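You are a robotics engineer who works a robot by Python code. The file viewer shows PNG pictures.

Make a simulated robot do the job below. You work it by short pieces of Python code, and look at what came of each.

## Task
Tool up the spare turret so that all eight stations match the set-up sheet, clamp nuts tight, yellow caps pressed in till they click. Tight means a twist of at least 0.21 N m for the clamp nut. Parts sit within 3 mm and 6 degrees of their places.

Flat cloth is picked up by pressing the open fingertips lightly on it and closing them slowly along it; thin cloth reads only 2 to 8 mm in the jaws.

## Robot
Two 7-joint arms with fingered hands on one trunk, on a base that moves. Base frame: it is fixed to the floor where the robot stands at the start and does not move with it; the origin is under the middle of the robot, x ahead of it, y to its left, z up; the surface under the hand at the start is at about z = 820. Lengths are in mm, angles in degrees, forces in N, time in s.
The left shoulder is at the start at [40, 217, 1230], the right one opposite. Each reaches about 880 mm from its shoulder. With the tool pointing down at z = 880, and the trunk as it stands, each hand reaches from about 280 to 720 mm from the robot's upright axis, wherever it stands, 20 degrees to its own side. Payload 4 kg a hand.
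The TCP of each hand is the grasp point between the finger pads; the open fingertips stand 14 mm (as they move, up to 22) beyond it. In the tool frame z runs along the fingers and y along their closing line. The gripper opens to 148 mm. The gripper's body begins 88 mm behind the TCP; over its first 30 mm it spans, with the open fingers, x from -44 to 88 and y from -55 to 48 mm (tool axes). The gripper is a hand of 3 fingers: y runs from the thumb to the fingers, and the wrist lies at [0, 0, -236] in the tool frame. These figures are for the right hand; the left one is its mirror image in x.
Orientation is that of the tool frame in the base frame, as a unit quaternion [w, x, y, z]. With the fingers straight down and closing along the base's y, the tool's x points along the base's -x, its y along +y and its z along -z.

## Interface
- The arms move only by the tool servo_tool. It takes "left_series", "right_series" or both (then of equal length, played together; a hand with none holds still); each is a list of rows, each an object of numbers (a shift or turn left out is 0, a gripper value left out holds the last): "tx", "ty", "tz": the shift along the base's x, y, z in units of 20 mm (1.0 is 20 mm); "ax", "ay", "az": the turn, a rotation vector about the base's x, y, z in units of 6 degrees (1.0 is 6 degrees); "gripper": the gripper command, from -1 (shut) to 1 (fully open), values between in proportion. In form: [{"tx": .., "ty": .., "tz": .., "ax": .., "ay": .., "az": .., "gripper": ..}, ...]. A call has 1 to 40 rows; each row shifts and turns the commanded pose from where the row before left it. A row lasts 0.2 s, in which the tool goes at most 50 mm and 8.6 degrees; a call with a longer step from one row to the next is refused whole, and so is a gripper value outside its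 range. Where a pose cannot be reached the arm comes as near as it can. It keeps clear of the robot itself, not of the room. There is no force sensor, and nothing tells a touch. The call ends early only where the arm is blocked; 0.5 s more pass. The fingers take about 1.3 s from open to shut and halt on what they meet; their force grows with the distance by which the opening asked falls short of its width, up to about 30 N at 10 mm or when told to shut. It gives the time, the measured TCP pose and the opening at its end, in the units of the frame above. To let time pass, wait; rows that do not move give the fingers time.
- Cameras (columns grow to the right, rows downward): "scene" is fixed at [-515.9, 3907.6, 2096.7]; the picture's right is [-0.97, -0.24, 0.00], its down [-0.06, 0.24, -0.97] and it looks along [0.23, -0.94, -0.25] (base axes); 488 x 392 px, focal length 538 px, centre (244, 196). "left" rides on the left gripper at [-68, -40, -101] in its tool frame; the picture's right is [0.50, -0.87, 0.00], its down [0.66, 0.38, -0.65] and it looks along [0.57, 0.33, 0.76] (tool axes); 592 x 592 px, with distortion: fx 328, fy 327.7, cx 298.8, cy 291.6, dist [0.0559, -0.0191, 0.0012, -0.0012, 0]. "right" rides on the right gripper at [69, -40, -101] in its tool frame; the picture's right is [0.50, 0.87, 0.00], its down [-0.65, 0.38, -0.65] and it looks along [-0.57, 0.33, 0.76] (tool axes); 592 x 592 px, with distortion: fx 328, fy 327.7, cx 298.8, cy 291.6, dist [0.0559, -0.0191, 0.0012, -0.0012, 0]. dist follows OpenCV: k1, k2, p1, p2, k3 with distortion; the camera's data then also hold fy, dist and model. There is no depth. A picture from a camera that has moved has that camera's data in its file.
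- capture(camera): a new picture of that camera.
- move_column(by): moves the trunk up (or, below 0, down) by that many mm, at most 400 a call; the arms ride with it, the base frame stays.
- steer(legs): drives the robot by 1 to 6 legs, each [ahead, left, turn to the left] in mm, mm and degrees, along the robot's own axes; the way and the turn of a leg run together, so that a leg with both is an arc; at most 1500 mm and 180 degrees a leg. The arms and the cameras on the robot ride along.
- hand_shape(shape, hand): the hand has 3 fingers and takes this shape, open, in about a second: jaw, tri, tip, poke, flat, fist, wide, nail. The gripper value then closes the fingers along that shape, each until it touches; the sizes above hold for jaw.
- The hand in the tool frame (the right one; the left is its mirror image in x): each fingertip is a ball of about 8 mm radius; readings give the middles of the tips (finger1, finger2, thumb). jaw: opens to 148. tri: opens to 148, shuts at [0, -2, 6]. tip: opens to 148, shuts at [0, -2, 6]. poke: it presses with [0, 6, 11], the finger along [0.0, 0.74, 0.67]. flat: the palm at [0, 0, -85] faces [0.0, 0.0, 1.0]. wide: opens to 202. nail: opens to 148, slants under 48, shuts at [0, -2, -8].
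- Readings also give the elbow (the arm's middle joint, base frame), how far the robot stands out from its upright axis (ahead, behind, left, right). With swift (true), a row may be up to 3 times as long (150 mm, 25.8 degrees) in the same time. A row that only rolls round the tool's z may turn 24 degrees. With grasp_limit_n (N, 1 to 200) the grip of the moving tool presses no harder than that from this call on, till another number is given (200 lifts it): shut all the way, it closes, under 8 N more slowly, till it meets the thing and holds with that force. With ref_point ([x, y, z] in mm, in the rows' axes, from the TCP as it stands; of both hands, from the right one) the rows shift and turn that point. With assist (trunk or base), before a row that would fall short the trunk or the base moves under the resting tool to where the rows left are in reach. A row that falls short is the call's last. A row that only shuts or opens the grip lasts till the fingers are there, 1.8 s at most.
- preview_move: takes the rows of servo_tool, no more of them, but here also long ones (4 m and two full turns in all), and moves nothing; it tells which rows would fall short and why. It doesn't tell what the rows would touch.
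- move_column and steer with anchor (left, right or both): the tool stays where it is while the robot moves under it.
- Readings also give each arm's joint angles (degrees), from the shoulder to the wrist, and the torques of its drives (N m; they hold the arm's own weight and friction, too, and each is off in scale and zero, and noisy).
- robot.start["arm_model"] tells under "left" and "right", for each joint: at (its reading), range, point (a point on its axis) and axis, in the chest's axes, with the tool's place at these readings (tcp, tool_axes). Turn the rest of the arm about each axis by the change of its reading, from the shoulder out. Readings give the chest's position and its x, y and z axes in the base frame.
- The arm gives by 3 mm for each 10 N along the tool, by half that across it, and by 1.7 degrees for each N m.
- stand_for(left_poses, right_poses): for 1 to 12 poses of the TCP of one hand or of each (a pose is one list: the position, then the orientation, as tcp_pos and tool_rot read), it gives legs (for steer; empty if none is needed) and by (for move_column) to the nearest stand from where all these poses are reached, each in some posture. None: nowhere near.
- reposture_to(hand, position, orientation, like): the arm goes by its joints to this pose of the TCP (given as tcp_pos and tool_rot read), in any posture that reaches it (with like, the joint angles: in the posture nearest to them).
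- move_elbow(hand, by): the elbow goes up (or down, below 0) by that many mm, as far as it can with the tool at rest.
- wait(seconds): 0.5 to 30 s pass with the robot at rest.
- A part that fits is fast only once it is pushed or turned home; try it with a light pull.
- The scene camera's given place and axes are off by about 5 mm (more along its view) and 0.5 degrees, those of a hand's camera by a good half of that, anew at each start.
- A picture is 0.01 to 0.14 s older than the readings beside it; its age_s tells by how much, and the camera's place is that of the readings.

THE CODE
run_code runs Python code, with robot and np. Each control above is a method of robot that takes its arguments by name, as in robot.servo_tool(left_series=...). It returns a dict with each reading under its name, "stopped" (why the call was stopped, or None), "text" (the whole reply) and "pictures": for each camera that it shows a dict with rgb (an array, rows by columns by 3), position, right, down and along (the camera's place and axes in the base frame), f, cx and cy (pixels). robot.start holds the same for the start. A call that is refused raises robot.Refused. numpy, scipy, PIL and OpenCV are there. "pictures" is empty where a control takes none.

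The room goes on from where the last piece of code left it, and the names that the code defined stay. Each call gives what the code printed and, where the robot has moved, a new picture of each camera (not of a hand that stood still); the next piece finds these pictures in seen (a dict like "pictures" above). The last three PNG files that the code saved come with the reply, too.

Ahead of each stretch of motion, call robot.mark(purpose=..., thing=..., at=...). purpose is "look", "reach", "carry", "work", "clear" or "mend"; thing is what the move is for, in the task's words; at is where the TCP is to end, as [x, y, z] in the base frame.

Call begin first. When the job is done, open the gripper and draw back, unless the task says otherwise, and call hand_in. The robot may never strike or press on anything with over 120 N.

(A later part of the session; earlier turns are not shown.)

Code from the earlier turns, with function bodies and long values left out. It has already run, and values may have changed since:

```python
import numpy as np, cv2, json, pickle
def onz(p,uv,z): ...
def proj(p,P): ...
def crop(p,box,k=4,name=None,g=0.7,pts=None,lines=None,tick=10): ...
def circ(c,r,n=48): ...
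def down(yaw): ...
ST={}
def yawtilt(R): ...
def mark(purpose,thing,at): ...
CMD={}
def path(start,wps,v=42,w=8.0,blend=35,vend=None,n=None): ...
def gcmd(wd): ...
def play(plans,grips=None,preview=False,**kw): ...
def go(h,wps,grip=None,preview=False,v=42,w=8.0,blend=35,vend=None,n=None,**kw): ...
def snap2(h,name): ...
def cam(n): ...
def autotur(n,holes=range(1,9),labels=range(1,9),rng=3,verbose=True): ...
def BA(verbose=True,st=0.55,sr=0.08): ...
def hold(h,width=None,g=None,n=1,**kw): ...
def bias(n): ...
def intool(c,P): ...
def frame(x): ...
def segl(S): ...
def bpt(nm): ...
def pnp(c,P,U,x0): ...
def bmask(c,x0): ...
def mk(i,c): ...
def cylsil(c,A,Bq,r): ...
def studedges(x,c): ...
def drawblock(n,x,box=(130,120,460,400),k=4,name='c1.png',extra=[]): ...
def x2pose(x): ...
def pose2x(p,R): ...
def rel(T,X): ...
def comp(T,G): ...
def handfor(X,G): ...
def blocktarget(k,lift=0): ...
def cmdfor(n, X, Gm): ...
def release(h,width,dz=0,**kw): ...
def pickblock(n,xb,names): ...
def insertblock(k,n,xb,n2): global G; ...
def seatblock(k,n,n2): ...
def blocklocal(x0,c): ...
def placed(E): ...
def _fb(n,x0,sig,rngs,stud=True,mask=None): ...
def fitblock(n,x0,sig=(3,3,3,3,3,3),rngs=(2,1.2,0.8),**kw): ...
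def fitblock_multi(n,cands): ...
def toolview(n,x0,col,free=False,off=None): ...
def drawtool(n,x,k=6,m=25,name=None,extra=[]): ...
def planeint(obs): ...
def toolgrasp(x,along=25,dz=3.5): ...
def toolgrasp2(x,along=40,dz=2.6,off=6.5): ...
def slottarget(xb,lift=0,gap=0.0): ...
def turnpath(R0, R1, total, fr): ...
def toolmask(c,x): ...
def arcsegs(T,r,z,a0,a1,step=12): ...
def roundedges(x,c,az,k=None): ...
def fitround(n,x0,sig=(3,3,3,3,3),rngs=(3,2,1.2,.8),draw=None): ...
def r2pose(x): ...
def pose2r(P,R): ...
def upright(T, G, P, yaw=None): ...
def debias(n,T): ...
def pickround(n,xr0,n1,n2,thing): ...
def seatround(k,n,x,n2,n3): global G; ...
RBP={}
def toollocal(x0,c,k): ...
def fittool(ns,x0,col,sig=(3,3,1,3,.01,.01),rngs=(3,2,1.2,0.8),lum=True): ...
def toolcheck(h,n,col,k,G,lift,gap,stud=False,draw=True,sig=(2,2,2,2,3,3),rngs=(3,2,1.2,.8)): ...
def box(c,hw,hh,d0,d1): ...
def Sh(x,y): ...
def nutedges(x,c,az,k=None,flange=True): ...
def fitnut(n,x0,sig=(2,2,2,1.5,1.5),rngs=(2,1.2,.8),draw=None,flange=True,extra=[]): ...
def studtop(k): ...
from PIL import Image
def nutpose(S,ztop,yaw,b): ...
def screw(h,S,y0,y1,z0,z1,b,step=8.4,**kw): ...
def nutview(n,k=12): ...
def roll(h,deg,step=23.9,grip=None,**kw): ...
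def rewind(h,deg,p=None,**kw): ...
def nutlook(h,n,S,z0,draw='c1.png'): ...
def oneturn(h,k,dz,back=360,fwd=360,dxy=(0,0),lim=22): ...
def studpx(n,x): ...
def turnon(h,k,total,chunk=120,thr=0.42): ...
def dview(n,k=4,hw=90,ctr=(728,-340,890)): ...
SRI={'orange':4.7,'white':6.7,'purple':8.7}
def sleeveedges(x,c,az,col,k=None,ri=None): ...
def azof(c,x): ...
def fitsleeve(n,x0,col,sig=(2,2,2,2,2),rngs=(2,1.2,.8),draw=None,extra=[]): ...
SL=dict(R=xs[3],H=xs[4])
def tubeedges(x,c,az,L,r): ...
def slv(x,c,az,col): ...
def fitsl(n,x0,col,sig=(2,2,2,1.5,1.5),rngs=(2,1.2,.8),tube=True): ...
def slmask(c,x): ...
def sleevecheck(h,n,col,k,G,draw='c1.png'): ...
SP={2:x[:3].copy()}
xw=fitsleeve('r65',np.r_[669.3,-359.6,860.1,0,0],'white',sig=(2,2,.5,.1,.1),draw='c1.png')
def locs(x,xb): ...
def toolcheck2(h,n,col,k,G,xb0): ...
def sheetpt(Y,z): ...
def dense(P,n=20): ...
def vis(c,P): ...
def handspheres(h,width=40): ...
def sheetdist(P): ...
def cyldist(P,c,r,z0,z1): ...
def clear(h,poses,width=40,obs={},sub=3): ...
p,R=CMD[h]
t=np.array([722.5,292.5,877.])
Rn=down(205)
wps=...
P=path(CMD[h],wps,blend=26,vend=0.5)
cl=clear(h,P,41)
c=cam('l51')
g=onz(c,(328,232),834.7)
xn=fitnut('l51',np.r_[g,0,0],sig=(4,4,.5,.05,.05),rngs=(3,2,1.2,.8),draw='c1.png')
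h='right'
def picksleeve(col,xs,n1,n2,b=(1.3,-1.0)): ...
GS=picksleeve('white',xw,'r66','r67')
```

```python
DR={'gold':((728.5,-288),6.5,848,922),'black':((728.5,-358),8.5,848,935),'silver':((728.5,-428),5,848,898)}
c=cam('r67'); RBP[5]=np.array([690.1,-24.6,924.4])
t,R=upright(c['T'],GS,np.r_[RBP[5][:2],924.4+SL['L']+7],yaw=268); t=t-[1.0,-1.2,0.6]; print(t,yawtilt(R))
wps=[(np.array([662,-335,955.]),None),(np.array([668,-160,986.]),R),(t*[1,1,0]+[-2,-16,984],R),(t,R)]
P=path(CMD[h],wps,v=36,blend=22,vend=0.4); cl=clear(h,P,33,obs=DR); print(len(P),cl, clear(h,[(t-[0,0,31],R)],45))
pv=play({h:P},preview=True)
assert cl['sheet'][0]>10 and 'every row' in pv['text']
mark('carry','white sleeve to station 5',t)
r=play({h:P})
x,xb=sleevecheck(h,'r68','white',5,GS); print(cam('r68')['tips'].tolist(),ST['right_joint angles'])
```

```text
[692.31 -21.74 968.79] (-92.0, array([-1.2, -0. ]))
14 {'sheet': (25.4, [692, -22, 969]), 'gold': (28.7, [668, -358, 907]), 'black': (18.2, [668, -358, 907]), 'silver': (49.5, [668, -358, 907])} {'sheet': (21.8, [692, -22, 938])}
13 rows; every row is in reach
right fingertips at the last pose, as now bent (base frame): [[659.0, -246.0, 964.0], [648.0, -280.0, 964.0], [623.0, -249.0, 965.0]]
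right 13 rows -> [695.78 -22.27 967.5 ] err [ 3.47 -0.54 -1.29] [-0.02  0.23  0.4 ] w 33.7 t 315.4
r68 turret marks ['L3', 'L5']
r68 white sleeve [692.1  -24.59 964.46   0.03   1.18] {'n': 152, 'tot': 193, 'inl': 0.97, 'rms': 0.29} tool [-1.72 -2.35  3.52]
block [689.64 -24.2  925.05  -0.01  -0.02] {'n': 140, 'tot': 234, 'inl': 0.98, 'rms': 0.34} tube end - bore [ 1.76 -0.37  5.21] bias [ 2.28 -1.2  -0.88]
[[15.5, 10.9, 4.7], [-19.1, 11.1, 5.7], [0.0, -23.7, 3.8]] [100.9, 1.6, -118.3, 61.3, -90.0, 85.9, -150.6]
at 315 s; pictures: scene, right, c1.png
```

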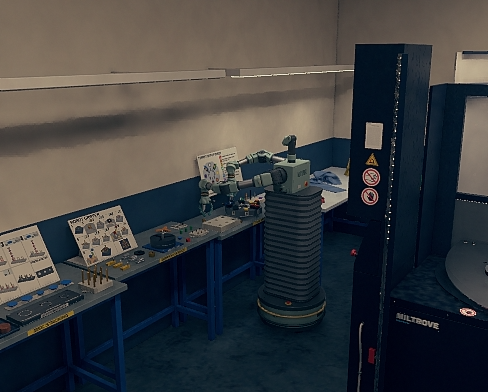

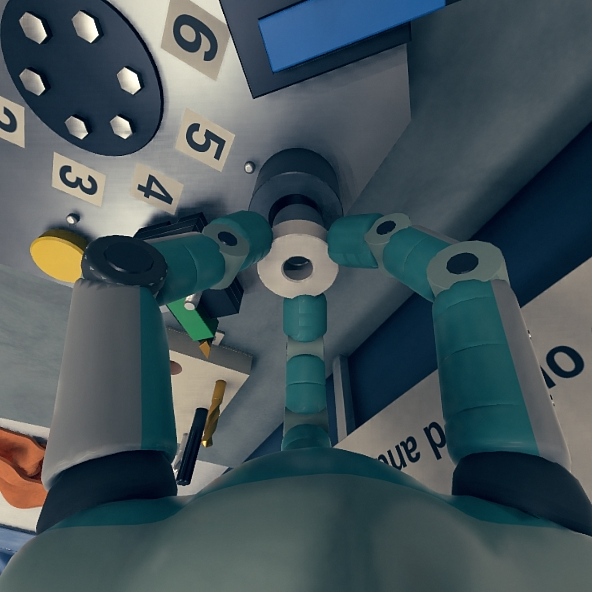

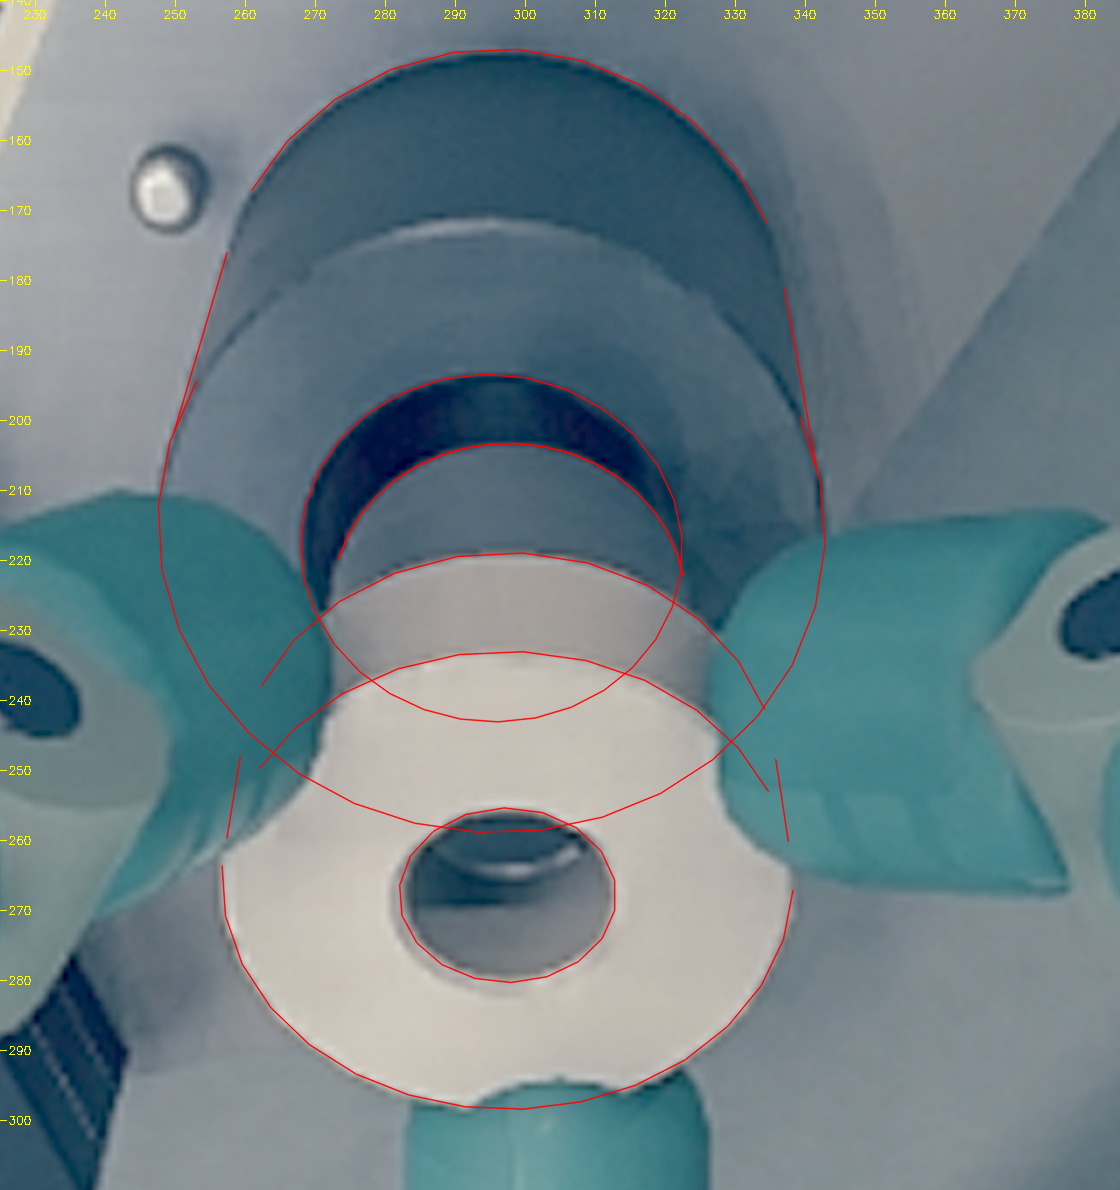

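```python
def seatsleeve(col,k,n,x,xb,n2,n3,bt=(1.5,-0.7)):
    global GS
    c=cam(n); GS=rel(c['T'],r2pose(x)); b=bias(n); be=np.r_[0.55*b[:2]+0.45*np.array(bt),1.0]
    dR=c['T'][1]*c['cmd'][1].inv()
    def W(top):
        p,R=upright(c['T'],GS,np.r_[xb[:2],top]); return p-be,dR.inv()*R
    z=xb[2]
    mark('carry',col+' sleeve into the round block of station %d'%k,W(z+11)[0])
    go(h,[W(z+SL['L']+2.5),W(z+SL['L']-7)],v=3.5,w=2,blend=0,vend=1.0)
    q=snap2(h,n2); cm=q['cmd']; q['cmd']=None; autotur(n2); BA(0); c2=cam(n2); lag=c2['T'][0]-cm[0]-be; print('lag',lag)
    x2=fitsl(n2,pose2r(*comp(c2['T'],GS)),col,tube=False)
    if lag[2]>1.8 or intool(c2,x2[:3])[2]<GS[0][2]-1.3:
        print('resisting'); crop(c2,(225,140,385,310),7,'c1.png',g=0.55); return None
    go(h,[W(z+12-2.7)],v=7,vend=0.4)
    q=snap2(h,n3); cm=q['cmd']; q['cmd']=None; autotur(n3); BA(0); c3=cam(n3); print('lag',c3['T'][0]-cm[0]-be)
    x3=fitsleeve(n3,pose2r(*comp(c3['T'],GS)),col,sig=(2,2,2,1,1),draw='c1.png'); return x3
xs=seatsleeve('white',5,'r68',x,xb,'r69','r70')
```

```text
right 5 rows -> [693.14 -21.74 955.8 ] err [ 3.01 -0.17  1.04] [-0.3   0.21  0.56] w 33.7 t 316.8
r69 turret marks ['L3', 'L5']
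lag [ 0.29  0.38 -0.48]
r69 white sleeve [689.84 -23.72 952.05  -0.29   0.53] {'n': 116, 'tot': 157, 'inl': 0.97, 'rms': 0.3} tool [-1.59 -2.45  3.26]
right 5 rows -> [692.43 -21.26 939.6 ] err [2.3  0.31 2.74] [-0.27  0.05  0.56] w 33.6 t 318.1
r70 turret marks ['L3', 'L5']
lag [0.15 0.35 2.02]
r70 white sleeve [689.63 -23.74 936.7   -0.41   0.19] {'n': 88, 'tot': 127, 'inl': 0.98, 'rms': 0.27} tool [-1.59 -2.53  3.19]
at 318 s; pictures: scene, right, c1.png
```

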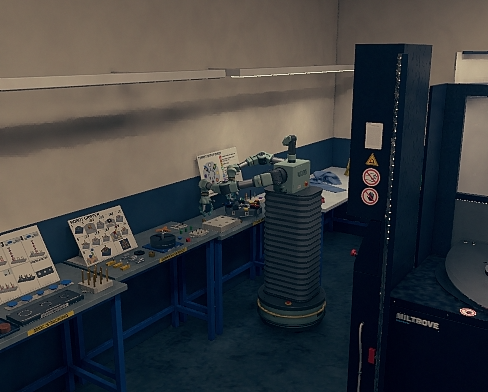

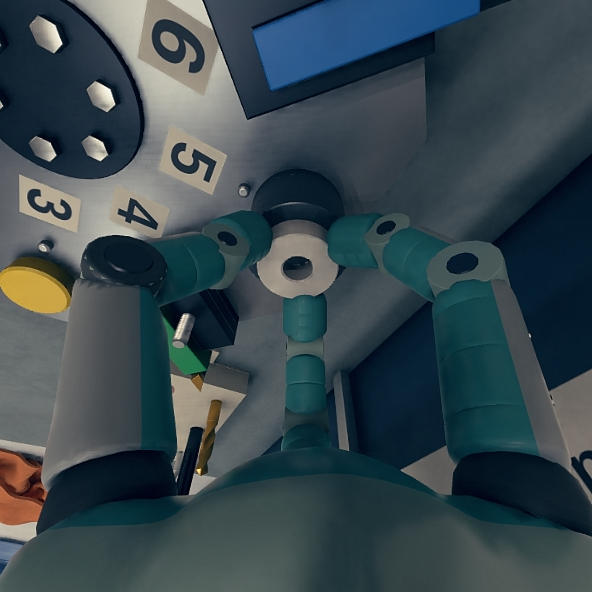

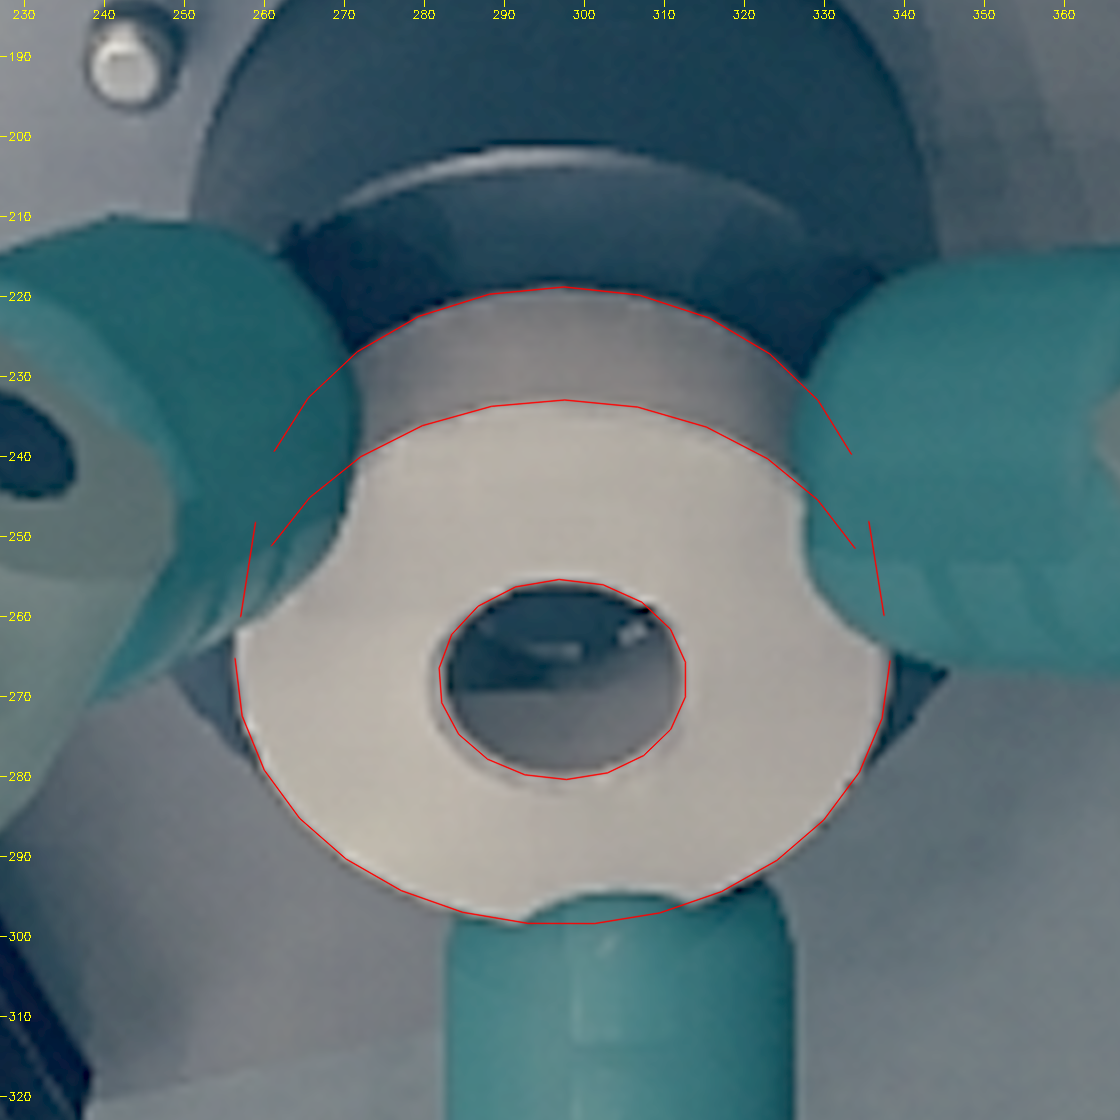

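```python
SP[5]=xs[:3].copy()
p,R=CMD[h]; t=np.array([668.4,-427.8,902.])
wps=[(p+[0,0,32],None),(np.array([660,-200,966.]),down(256)),(np.array([658,-405,945.]),down(248)),(t+[-1,1,14],down(248)),(t,down(248))]
P=path((p+[0,0,3.5],R),wps,blend=20,vend=0.5); cl=clear(h,P,45,obs=dict(DR,stud4=(studtop(4),4,900,933))); print(len(P),cl,clear(h,[(t-[0,0,39],down(248))],45,obs=DR))
assert min(v[0] for v in cl.values())>8
mark('clear','white sleeve',p+[0,0,30])
play({h:[(p,R),(p+[0,0,3],R),(p+[0,0,3.5],R)]},grips={h:gcmd(46)},grasp_limit_n=200)
if ST['right_gripper_width']<42: hold(h,46)
mark('reach','purple sleeve',t)
r=play({h:P})
snap2(h,'r71'); print(ST['right_joint angles'],bias('r71'))
SRI['purple']=8.4
xp=fitsleeve('r71',np.r_[669.5,-429,860.1,0,0],'purple',sig=(2,2,.5,.1,.1),rngs=(3,2,1.2,.8),draw='c1.png')
```

```text
14 {'sheet': (23.8, [690, -22, 946]), 'gold': (39.2, [659, -310, 955]), 'black': (18.0, [668, -428, 902]), 'silver': (24.0, [668, -428, 902]), 'stud4': (20.7, [677, -102, 968])} {'sheet': (92.3, [668, -428, 863]), 'gold': (81.9, [668, -428, 863]), 'black': (16.0, [668, -428, 863]), 'silver': (20.0, [668, -428, 863])}
right 2 rows -> [692.21 -21.23 940.6 ] err [2.08 0.34 0.24] [-0.23  0.31  0.56] w 45.3 t 319.0
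right 13 rows -> [ 671.26 -428.56  901.3 ] err [ 2.86 -0.76 -0.7 ] [0.16 0.16 0.67] w 45.9 t 322.7
[98.5, 47.1, -125.0, 72.5, -96.0, 76.2, -159.8] [ 2.06 -0.46 -0.95]
r71 purple sleeve [ 669.47 -429.2   860.06   -0.03   -0.04] {'n': 229, 'tot': 234, 'inl': 0.9, 'rms': 0.47} tool [-1.3  -0.48 40.99]
at 323 s; pictures: scene, right, c1.png
```

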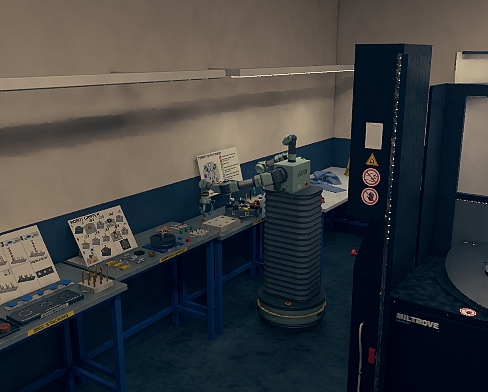

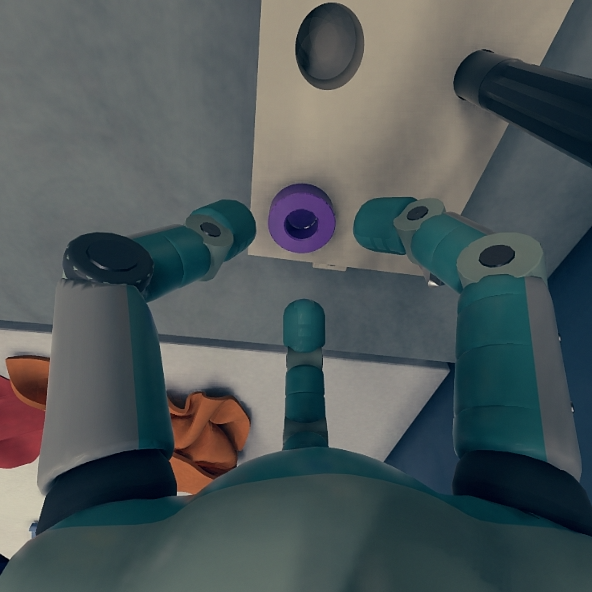

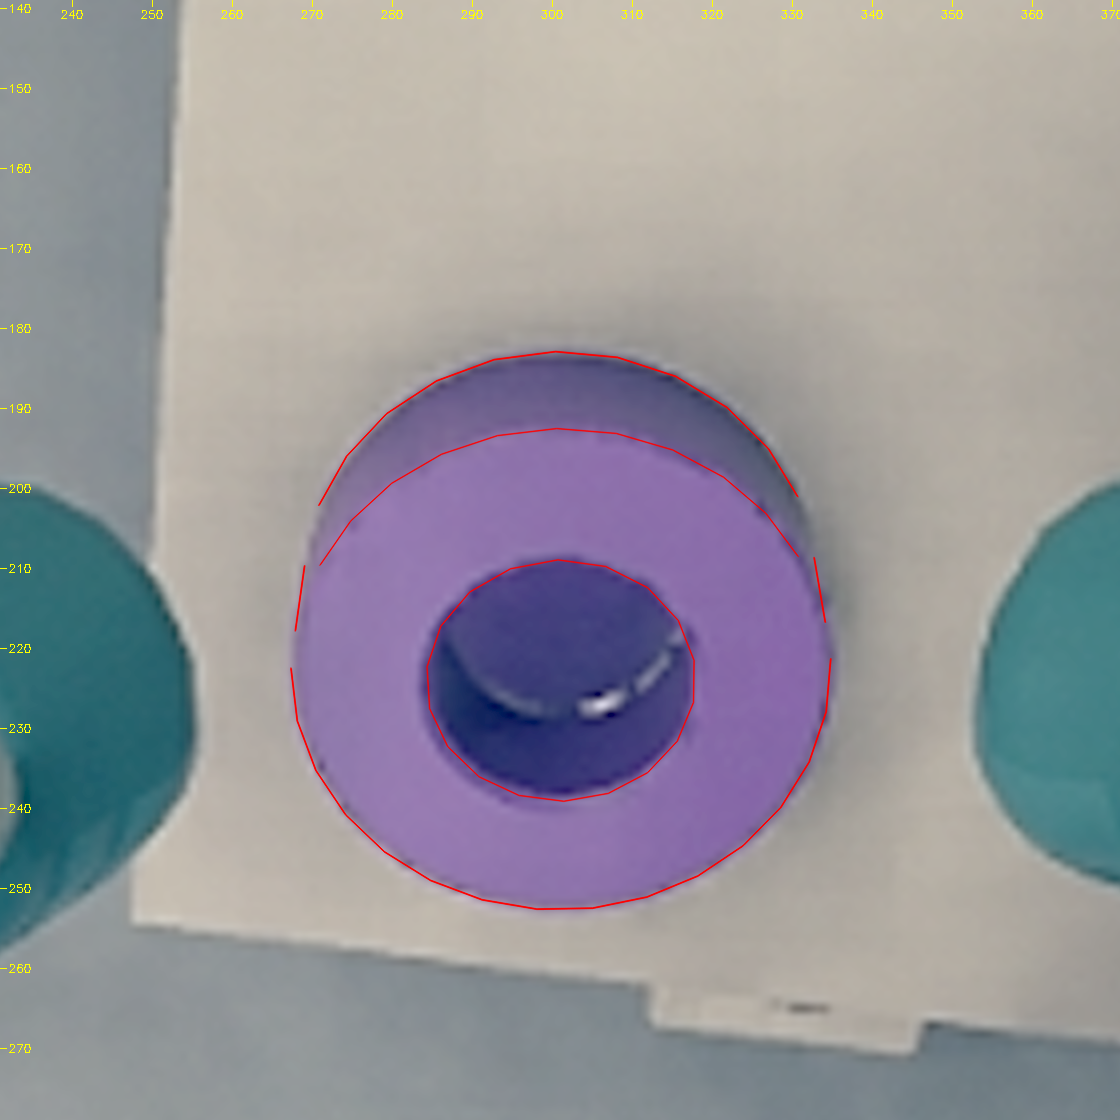

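```python
def picksleeve(col,xs,n1,n2,b=(1.3,-1.0),z=862.6):
    t=np.r_[xs[:2]-np.array(b),z]
    mark('reach',col+' sleeve',t)
    go(h,[(t+[0,0,18],None),(t,None)],v=15,blend=6,vend=0.35)
    snap2(h,n1); c=cam(n1); x=fitsl(n1,xs,col,sig=(2,2,2,.1,.1),tube=False); print(bias(n1))
    loc=intool(c,x[:3])
    if np.hypot(*loc[:2])>2.6 or loc[2]>5.2: print('off'); return None
    hold(h,g=-1,grasp_limit_n=18)
    G0=rel(c['T'],r2pose(x)); G0=(np.array([-0.6,-0.8,4.2]),G0[1])
    p=CMD[h][0]; mark('carry',col+' sleeve',p+[0,0,44])
    go(h,[(p+[0,0,12],None),(p+[0,0,44],None)],v=10,blend=0,vend=0.8)
    snap2(h,n2); c=cam(n2); x=fitsl(n2,pose2r(*comp(c['T'],G0)),col,rngs=(3,2,1.2,.8)); print(c['tips'].tolist(),bias(n2))
    crop(c,(245,175,365,310),8,'c1.png',g=0.6,lines=segl(slv(x,c,azof(c,x),col)))
    return rel(c['T'],r2pose(x))
GS=picksleeve('purple',xp,'r72','r73',b=(2.0,-0.2),z=863.6)
```

```text
right 5 rows -> [ 672.26 -429.26  866.6 ] err [ 4.79 -0.26  3.  ] [0.08 0.08 0.67] w 45.9 t 323.9
r72 purple sleeve [ 669.26 -429.62  860.16   -0.13   -0.11] {'n': 237, 'tot': 248, 'inl': 0.84, 'rms': 0.53} tool [-0.71 -1.6   4.96]
[ 3.54 -0.54  1.52]
right grip -> 28.9 [[18.5, 11.2, 5.3], [-19.0, 11.0, 5.1], [0.0, -21.6, 5.7]] None t 325.4
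right 6 rows -> [ 670.04 -430.18  906.9 ] err [ 2.57 -1.18 -0.7 ] [ 0.16 -0.    0.67] w 28.9 t 327.1
r73 purple sleeve [ 668.79 -430.61  903.06   -0.44   -0.8 ] {'n': 207, 'tot': 284, 'inl': 0.91, 'rms': 0.37} tool [-0.52 -0.33  4.04]
[[18.5, 11.2, 5.3], [-19.0, 11.0, 5.1], [0.0, -21.6, 5.7]] [ 1.82 -1.25 -0.5 ]
at 327 s; pictures: scene, right, c1.png
```

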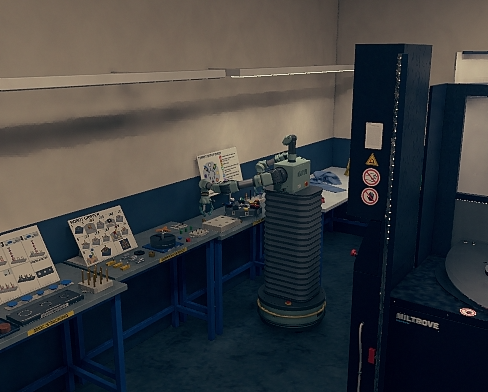

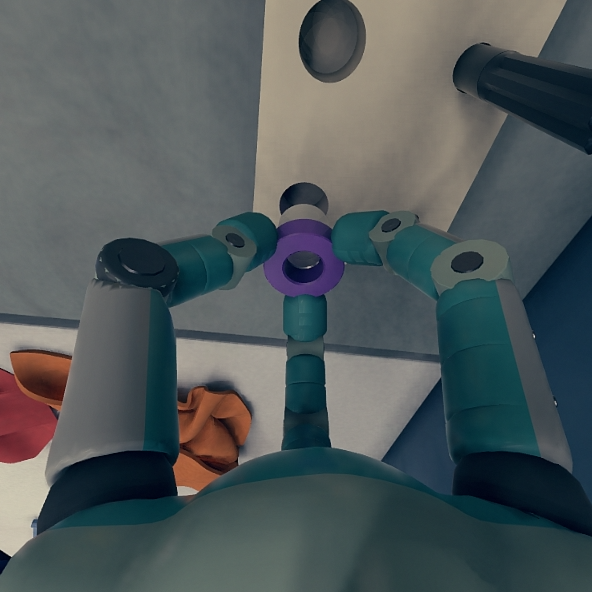

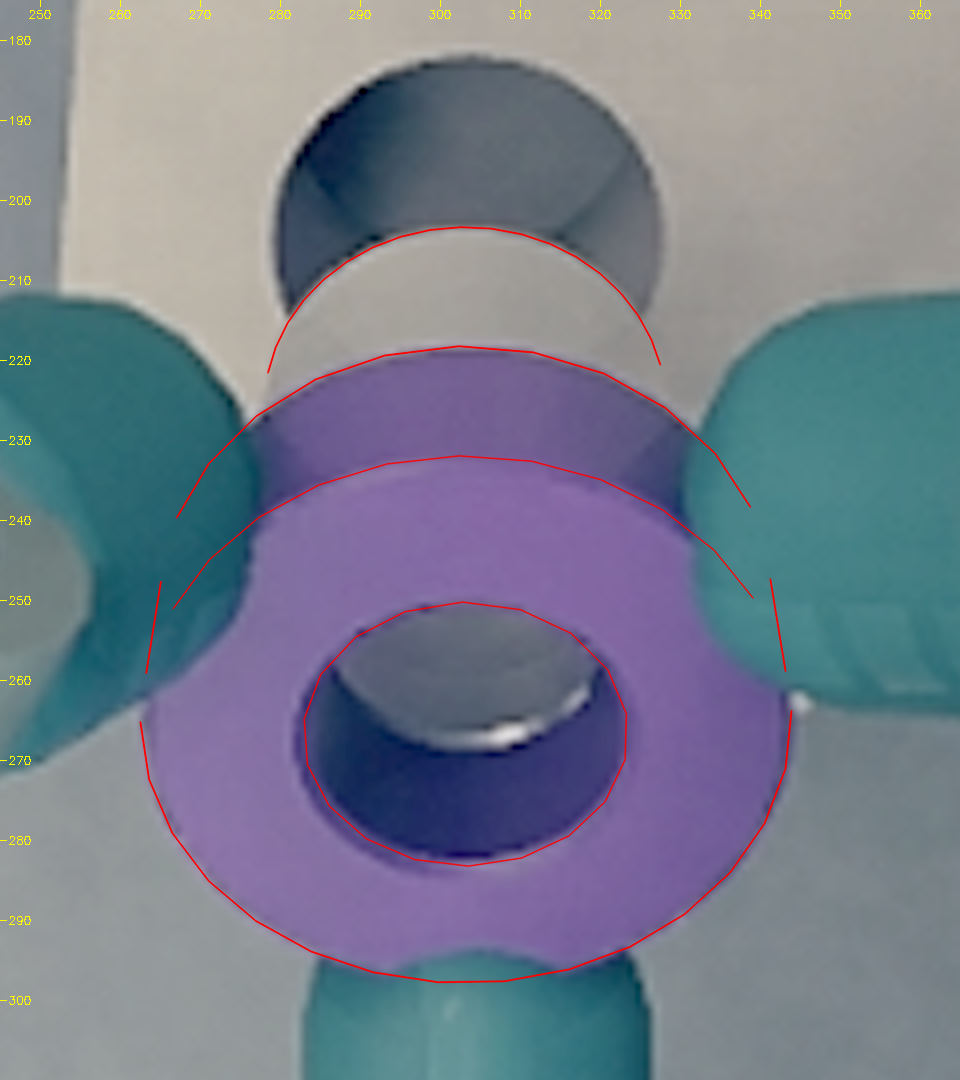

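```python
c=cam('r73'); RBP[7]=np.array([577.5,88.0,924.4]); print(ST['left_elbow'])
GS=rel(c['T'],r2pose(np.r_[comp(c['T'],GS)[0],-0.2,-0.3]))
t,R=upright(c['T'],GS,np.r_[RBP[7][:2],924.4+SL['L']+7],yaw=250); t=t-[2.2,-1.5,0.0]; print(t,yawtilt(R))
wps=[(np.array([655,-408,948.]),None),(np.array([590,-130,978.]),R),(t*[1,1,0]+[1,-18,982],R),(t,R)]
P=path(CMD[h],wps,v=40,blend=22,vend=0.4); cl=clear(h,P,30,obs=DR); print(len(P),cl)
pv=play({h:P},preview=True)
assert min(v[0] for v in cl.values())>10 and 'every row' in pv['text']
mark('carry','purple sleeve to station 7',t)
r=play({h:P})
x,xb=sleevecheck(h,'r74','purple',7,GS); print(cam('r74')['tips'].tolist(),ST['right_joint angles'])
```

```text
[553.2, 196.9, 1143.8]
[575.81  89.85 969.64] (-110.0, array([-0.3,  0.3]))
17 {'sheet': (63.2, [639, -341, 955]), 'gold': (63.4, [637, -329, 957]), 'black': (23.2, [667, -429, 908]), 'silver': (28.0, [667, -429, 908])}
16 rows; every row is in reach
right fingertips at the last pose, as now bent (base frame): [[594.0, -106.0, 965.0], [570.0, -135.0, 965.0], [558.0, -100.0, 964.0]]
right 16 rows -> [578.63  89.08 971.5 ] err [ 2.82 -0.78  1.86] [ 0.03 -0.01  0.57] w 28.7 t 331.6
r74 turret marks ['L2', 'L3', 'L5']
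r74 purple sleeve [578.13  88.77 967.14  -0.28  -0.78] {'n': 199, 'tot': 284, 'inl': 0.92, 'rms': 0.38} tool [-0.62 -0.33  4.18]
block [578.13  87.87 925.03  -0.    -0.02] {'n': 131, 'tot': 230, 'inl': 0.92, 'rms': 0.39} tube end - bore [0.47 0.73 7.91] bias [ 2.87 -0.64  1.68]
[[18.6, 10.4, 4.9], [-19.0, 11.0, 5.1], [0.0, -21.6, 5.7]] [101.7, -5.9, -110.2, 79.7, -98.2, 84.4, -103.9]
at 332 s; pictures: scene, right, c1.png
```

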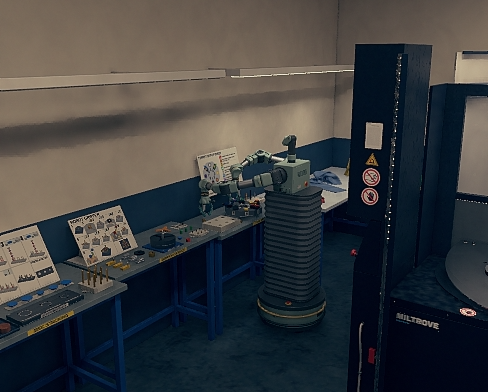

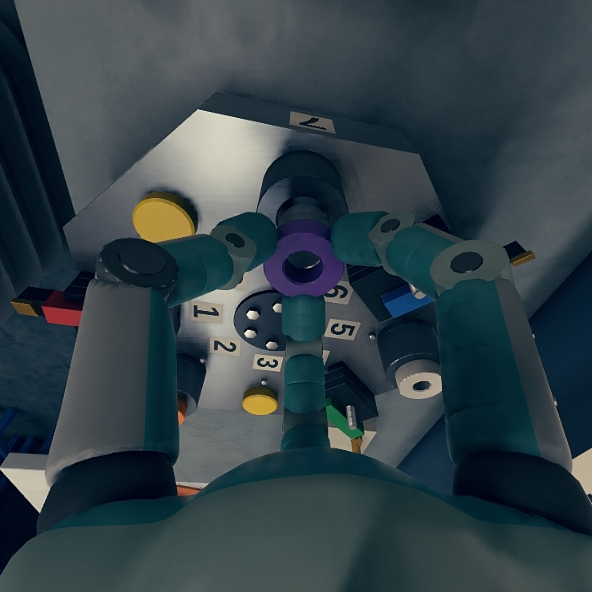

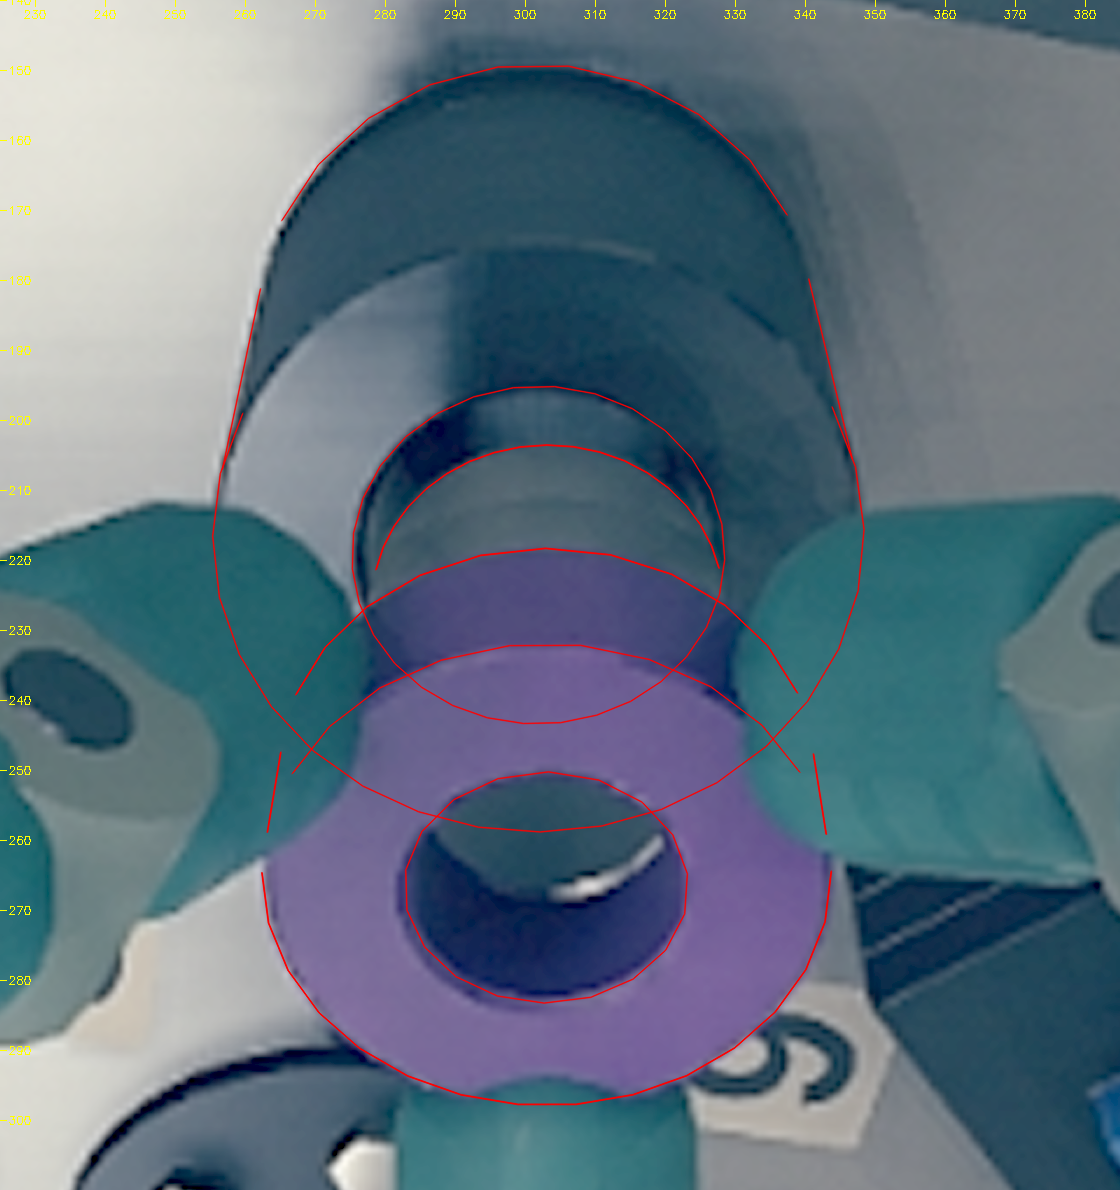

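```python
xs=seatsleeve('purple',7,'r74',np.r_[x[:3],x[3:]*0.6],xb,'r75','r76',bt=(2.0,-0.5))
```

```text
right 5 rows -> [576.67  89.21 956.  ] err [0.44 0.33 0.6 ] [-0.14  0.33  0.57] w 28.7 t 332.9
r75 turret marks ['L2', 'L3', 'L5']
lag [-0.99  0.14 -0.45]
r75 purple sleeve [577.32  88.08 951.81   0.12  -0.36] {'n': 169, 'tot': 248, 'inl': 0.86, 'rms': 0.49} tool [-0.47 -0.17  4.15]
right 5 rows -> [577.55  89.43 940.2 ] err [1.31 0.55 2.7 ] [-0.14  0.17  0.57] w 28.7 t 334.2
r76 turret marks ['L2', 'L3', 'L5']
lag [-0.69 -0.01  1.76]
r76 purple sleeve [577.64  87.87 936.02  -0.54  -0.28] {'n': 118, 'tot': 234, 'inl': 0.84, 'rms': 0.48} tool [-0.52 -0.14  4.24]
at 334 s; pictures: scene, right, c1.png
```

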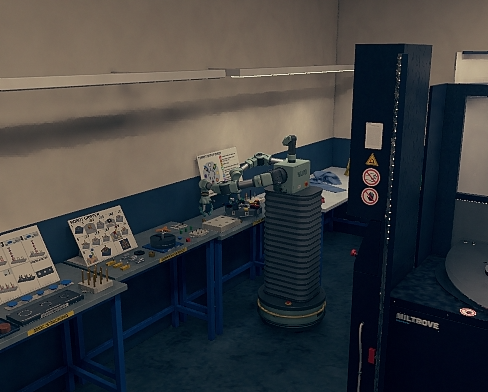

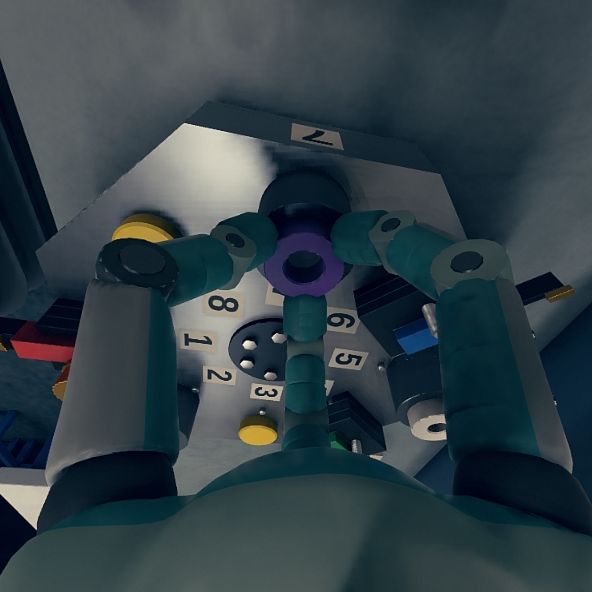

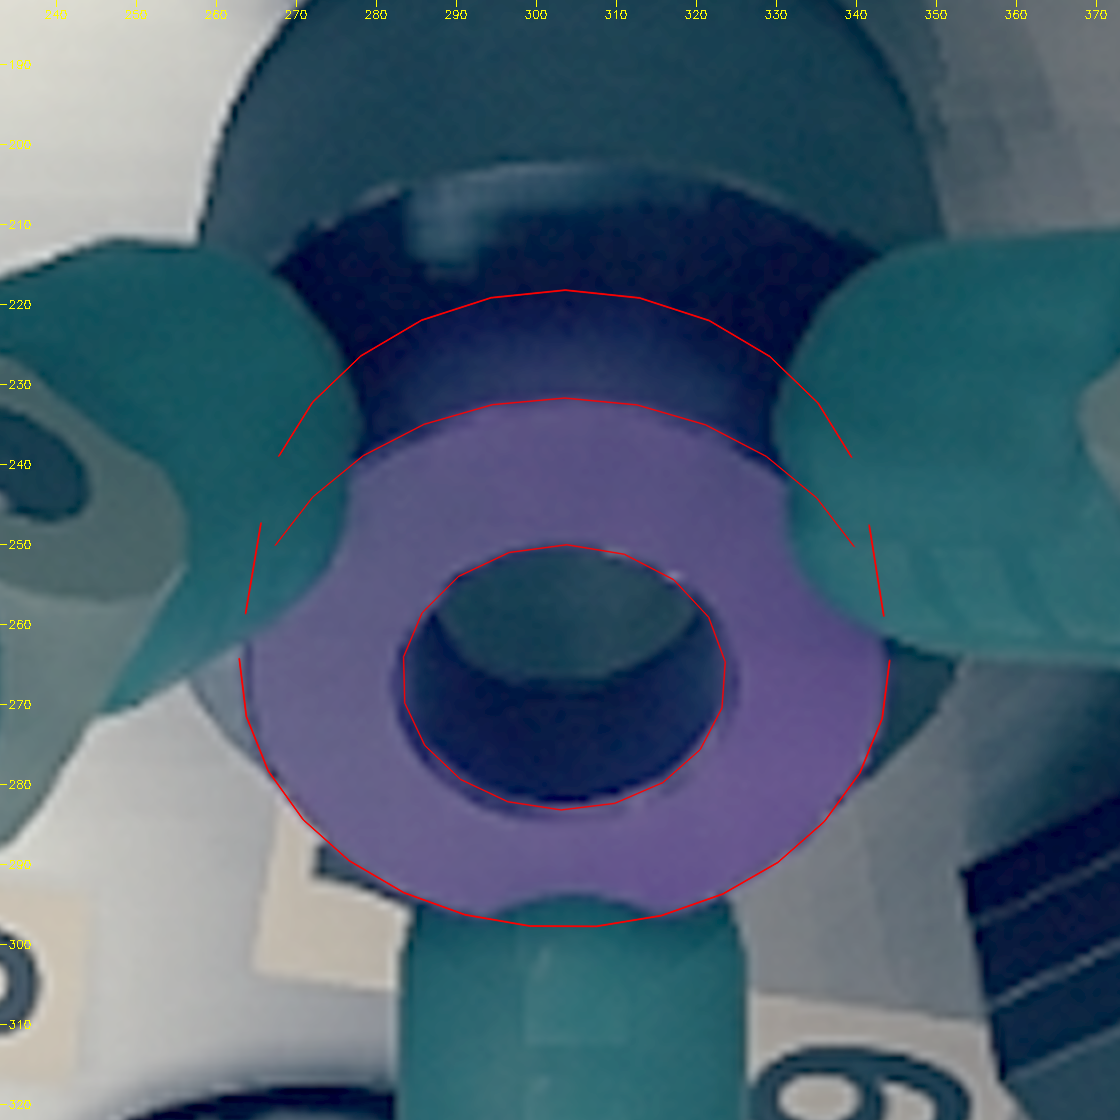

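```python
SP[7]=xs[:3].copy()
DP={'gold':[728.5,-288.5,6,921],'black':[728.5,-358.5,8,934],'silver':[728.5,-428.5,4,897]}
def dlines(c,d):
    A=np.array([d[0],d[1],848.6]); Bq=np.array([d[0],d[1],d[3]])
    return [np.linspace(a,b,8) for a,b in cylsil(c,A,Bq,d[2])]+[circ(A,d[2]),circ(Bq,d[2]*0.2)]
def dcrop(n,col,size=470):
    c=cam(n); d=DP[col]; u=proj(c,np.array([[d[0],d[1],845],[d[0],d[1],d[3]+3]])); m=u.mean(0); hw=int(np.abs(u[1]-u[0]).max()/2+22)
    x0=min(max(int(m[0]-hw),0),592-2*hw); y0=min(max(int(m[1]-hw),0),592-2*hw)
    im=crop(c,(x0,y0,x0+2*hw,y0+2*hw),max(2,size//(2*hw)+1),None,g=0.55,lines=dlines(c,d),tick=20); return cv2.resize(im,(size,size),interpolation=cv2.INTER_AREA)
rows=[[dcrop(n,'gold') for n in ['r67','l50','r49']],[dcrop(n,'black') for n in ['r73','r60','l37']],[dcrop(n,'silver') for n in ['r65','r60','r1']]]
Image.fromarray(np.vstack([np.hstack(r) for r in rows])).save('c1.png')
```

```text
at 334 s; pictures: c1.png
```

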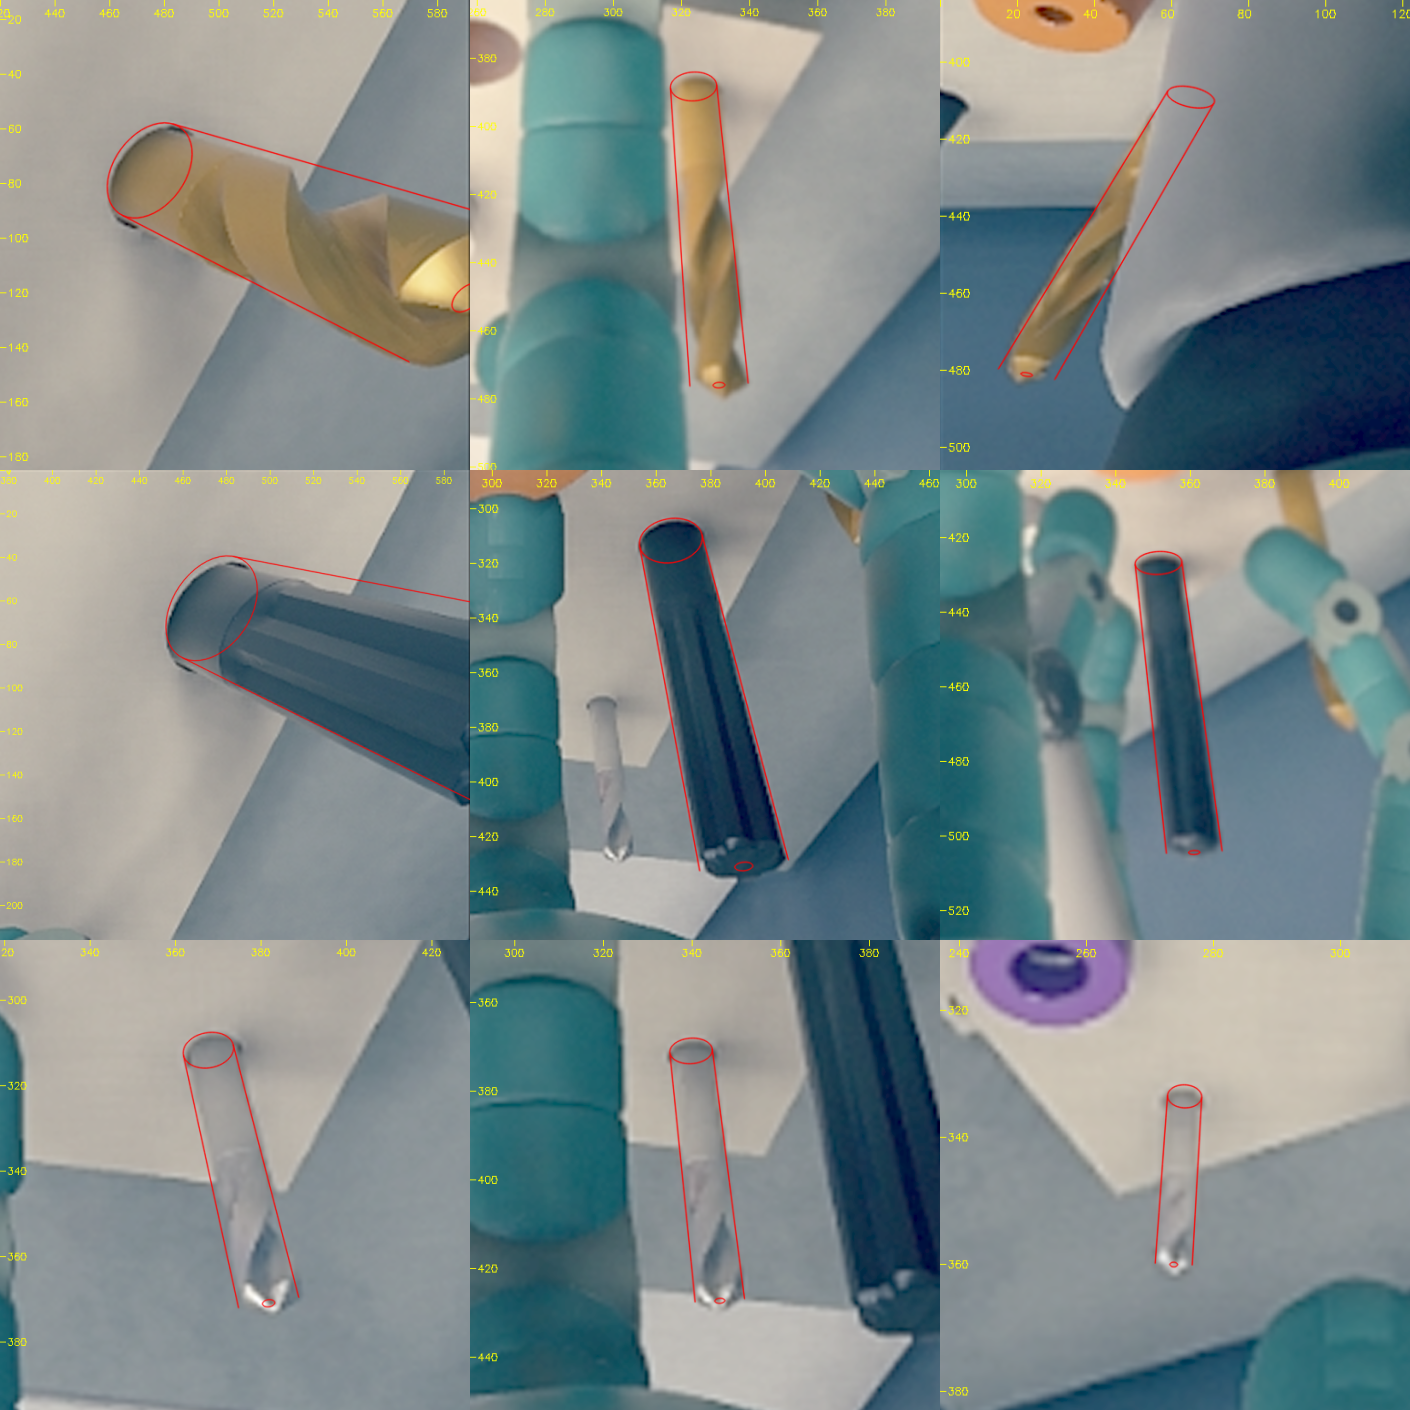

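```python
DP={'gold':[728.6,-289.2,6,922],'black':[728.4,-359.2,8,934.5],'silver':[728.6,-429.2,4,898]}
DR={k:((v[0],v[1]),v[2],848,v[3]) for k,v in DP.items()}
p,R=CMD[h]; t=np.array([728.4-2.2,-359.2+1.0,960.]); Rd=down(244)
wps=[(p+[0,0,30],None),(np.array([600,-130,968.]),None),(np.array([672,-352,968.]),Rd),(t,Rd)]
P=path((p+[0,0,3.5],R),wps,blend=24,vend=0.45); cl=clear(h,P,34,obs=DR); print(len(P),cl,clear(h,[(np.r_[728.4,-359.2,888],Rd),(np.r_[728.4,-359.2,930],Rd)],30,obs=DR))
assert min(v[0] for v in cl.values())>8
mark('clear','purple sleeve',p+[0,0,30])
play({h:[(p,R),(p+[0,0,3],R),(p+[0,0,3.5],R)]},grips={h:gcmd(45)},grasp_limit_n=200)
if ST['right_gripper_width']<40: hold(h,45)
mark('reach','black reamer',t)
r=play({h:P},grips={h:[gcmd(45)]*3+[gcmd(30)]*(len(P)-3)})
snap2(h,'r77'); print(ST['right_joint angles'],bias('r77'))
c=cam('r77'); crop(c,(220,120,400,340),6,'c1.png',g=0.5,lines=dlines(c,DP['black']))
```

```text
15 {'sheet': (18.3, [714, -357, 962]), 'gold': (48.0, [665, -324, 968]), 'black': (13.8, [714, -357, 962]), 'silver': (60.6, [726, -358, 960])} {'sheet': (16.7, [728, -359, 888]), 'gold': (40.1, [728, -359, 888]), 'black': (6.4, [728, -359, 930]), 'silver': (14.1, [728, -359, 888])}
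right 2 rows -> [579.16  88.2  941.2 ] err [ 2.93 -0.68  0.2 ] [-0.06  0.41  0.67] w 44.4 t 335.2
right 14 rows -> [ 729.45 -359.5   959.3 ] err [ 3.25 -1.3  -0.7 ] [0.01 0.16 0.41] w 29.3 t 338.6
[101.1, 34.7, -122.6, 60.5, -93.2, 85.8, -159.4] [ 2.37 -1.58 -0.45]
at 339 s; pictures: scene, right, c1.png
```

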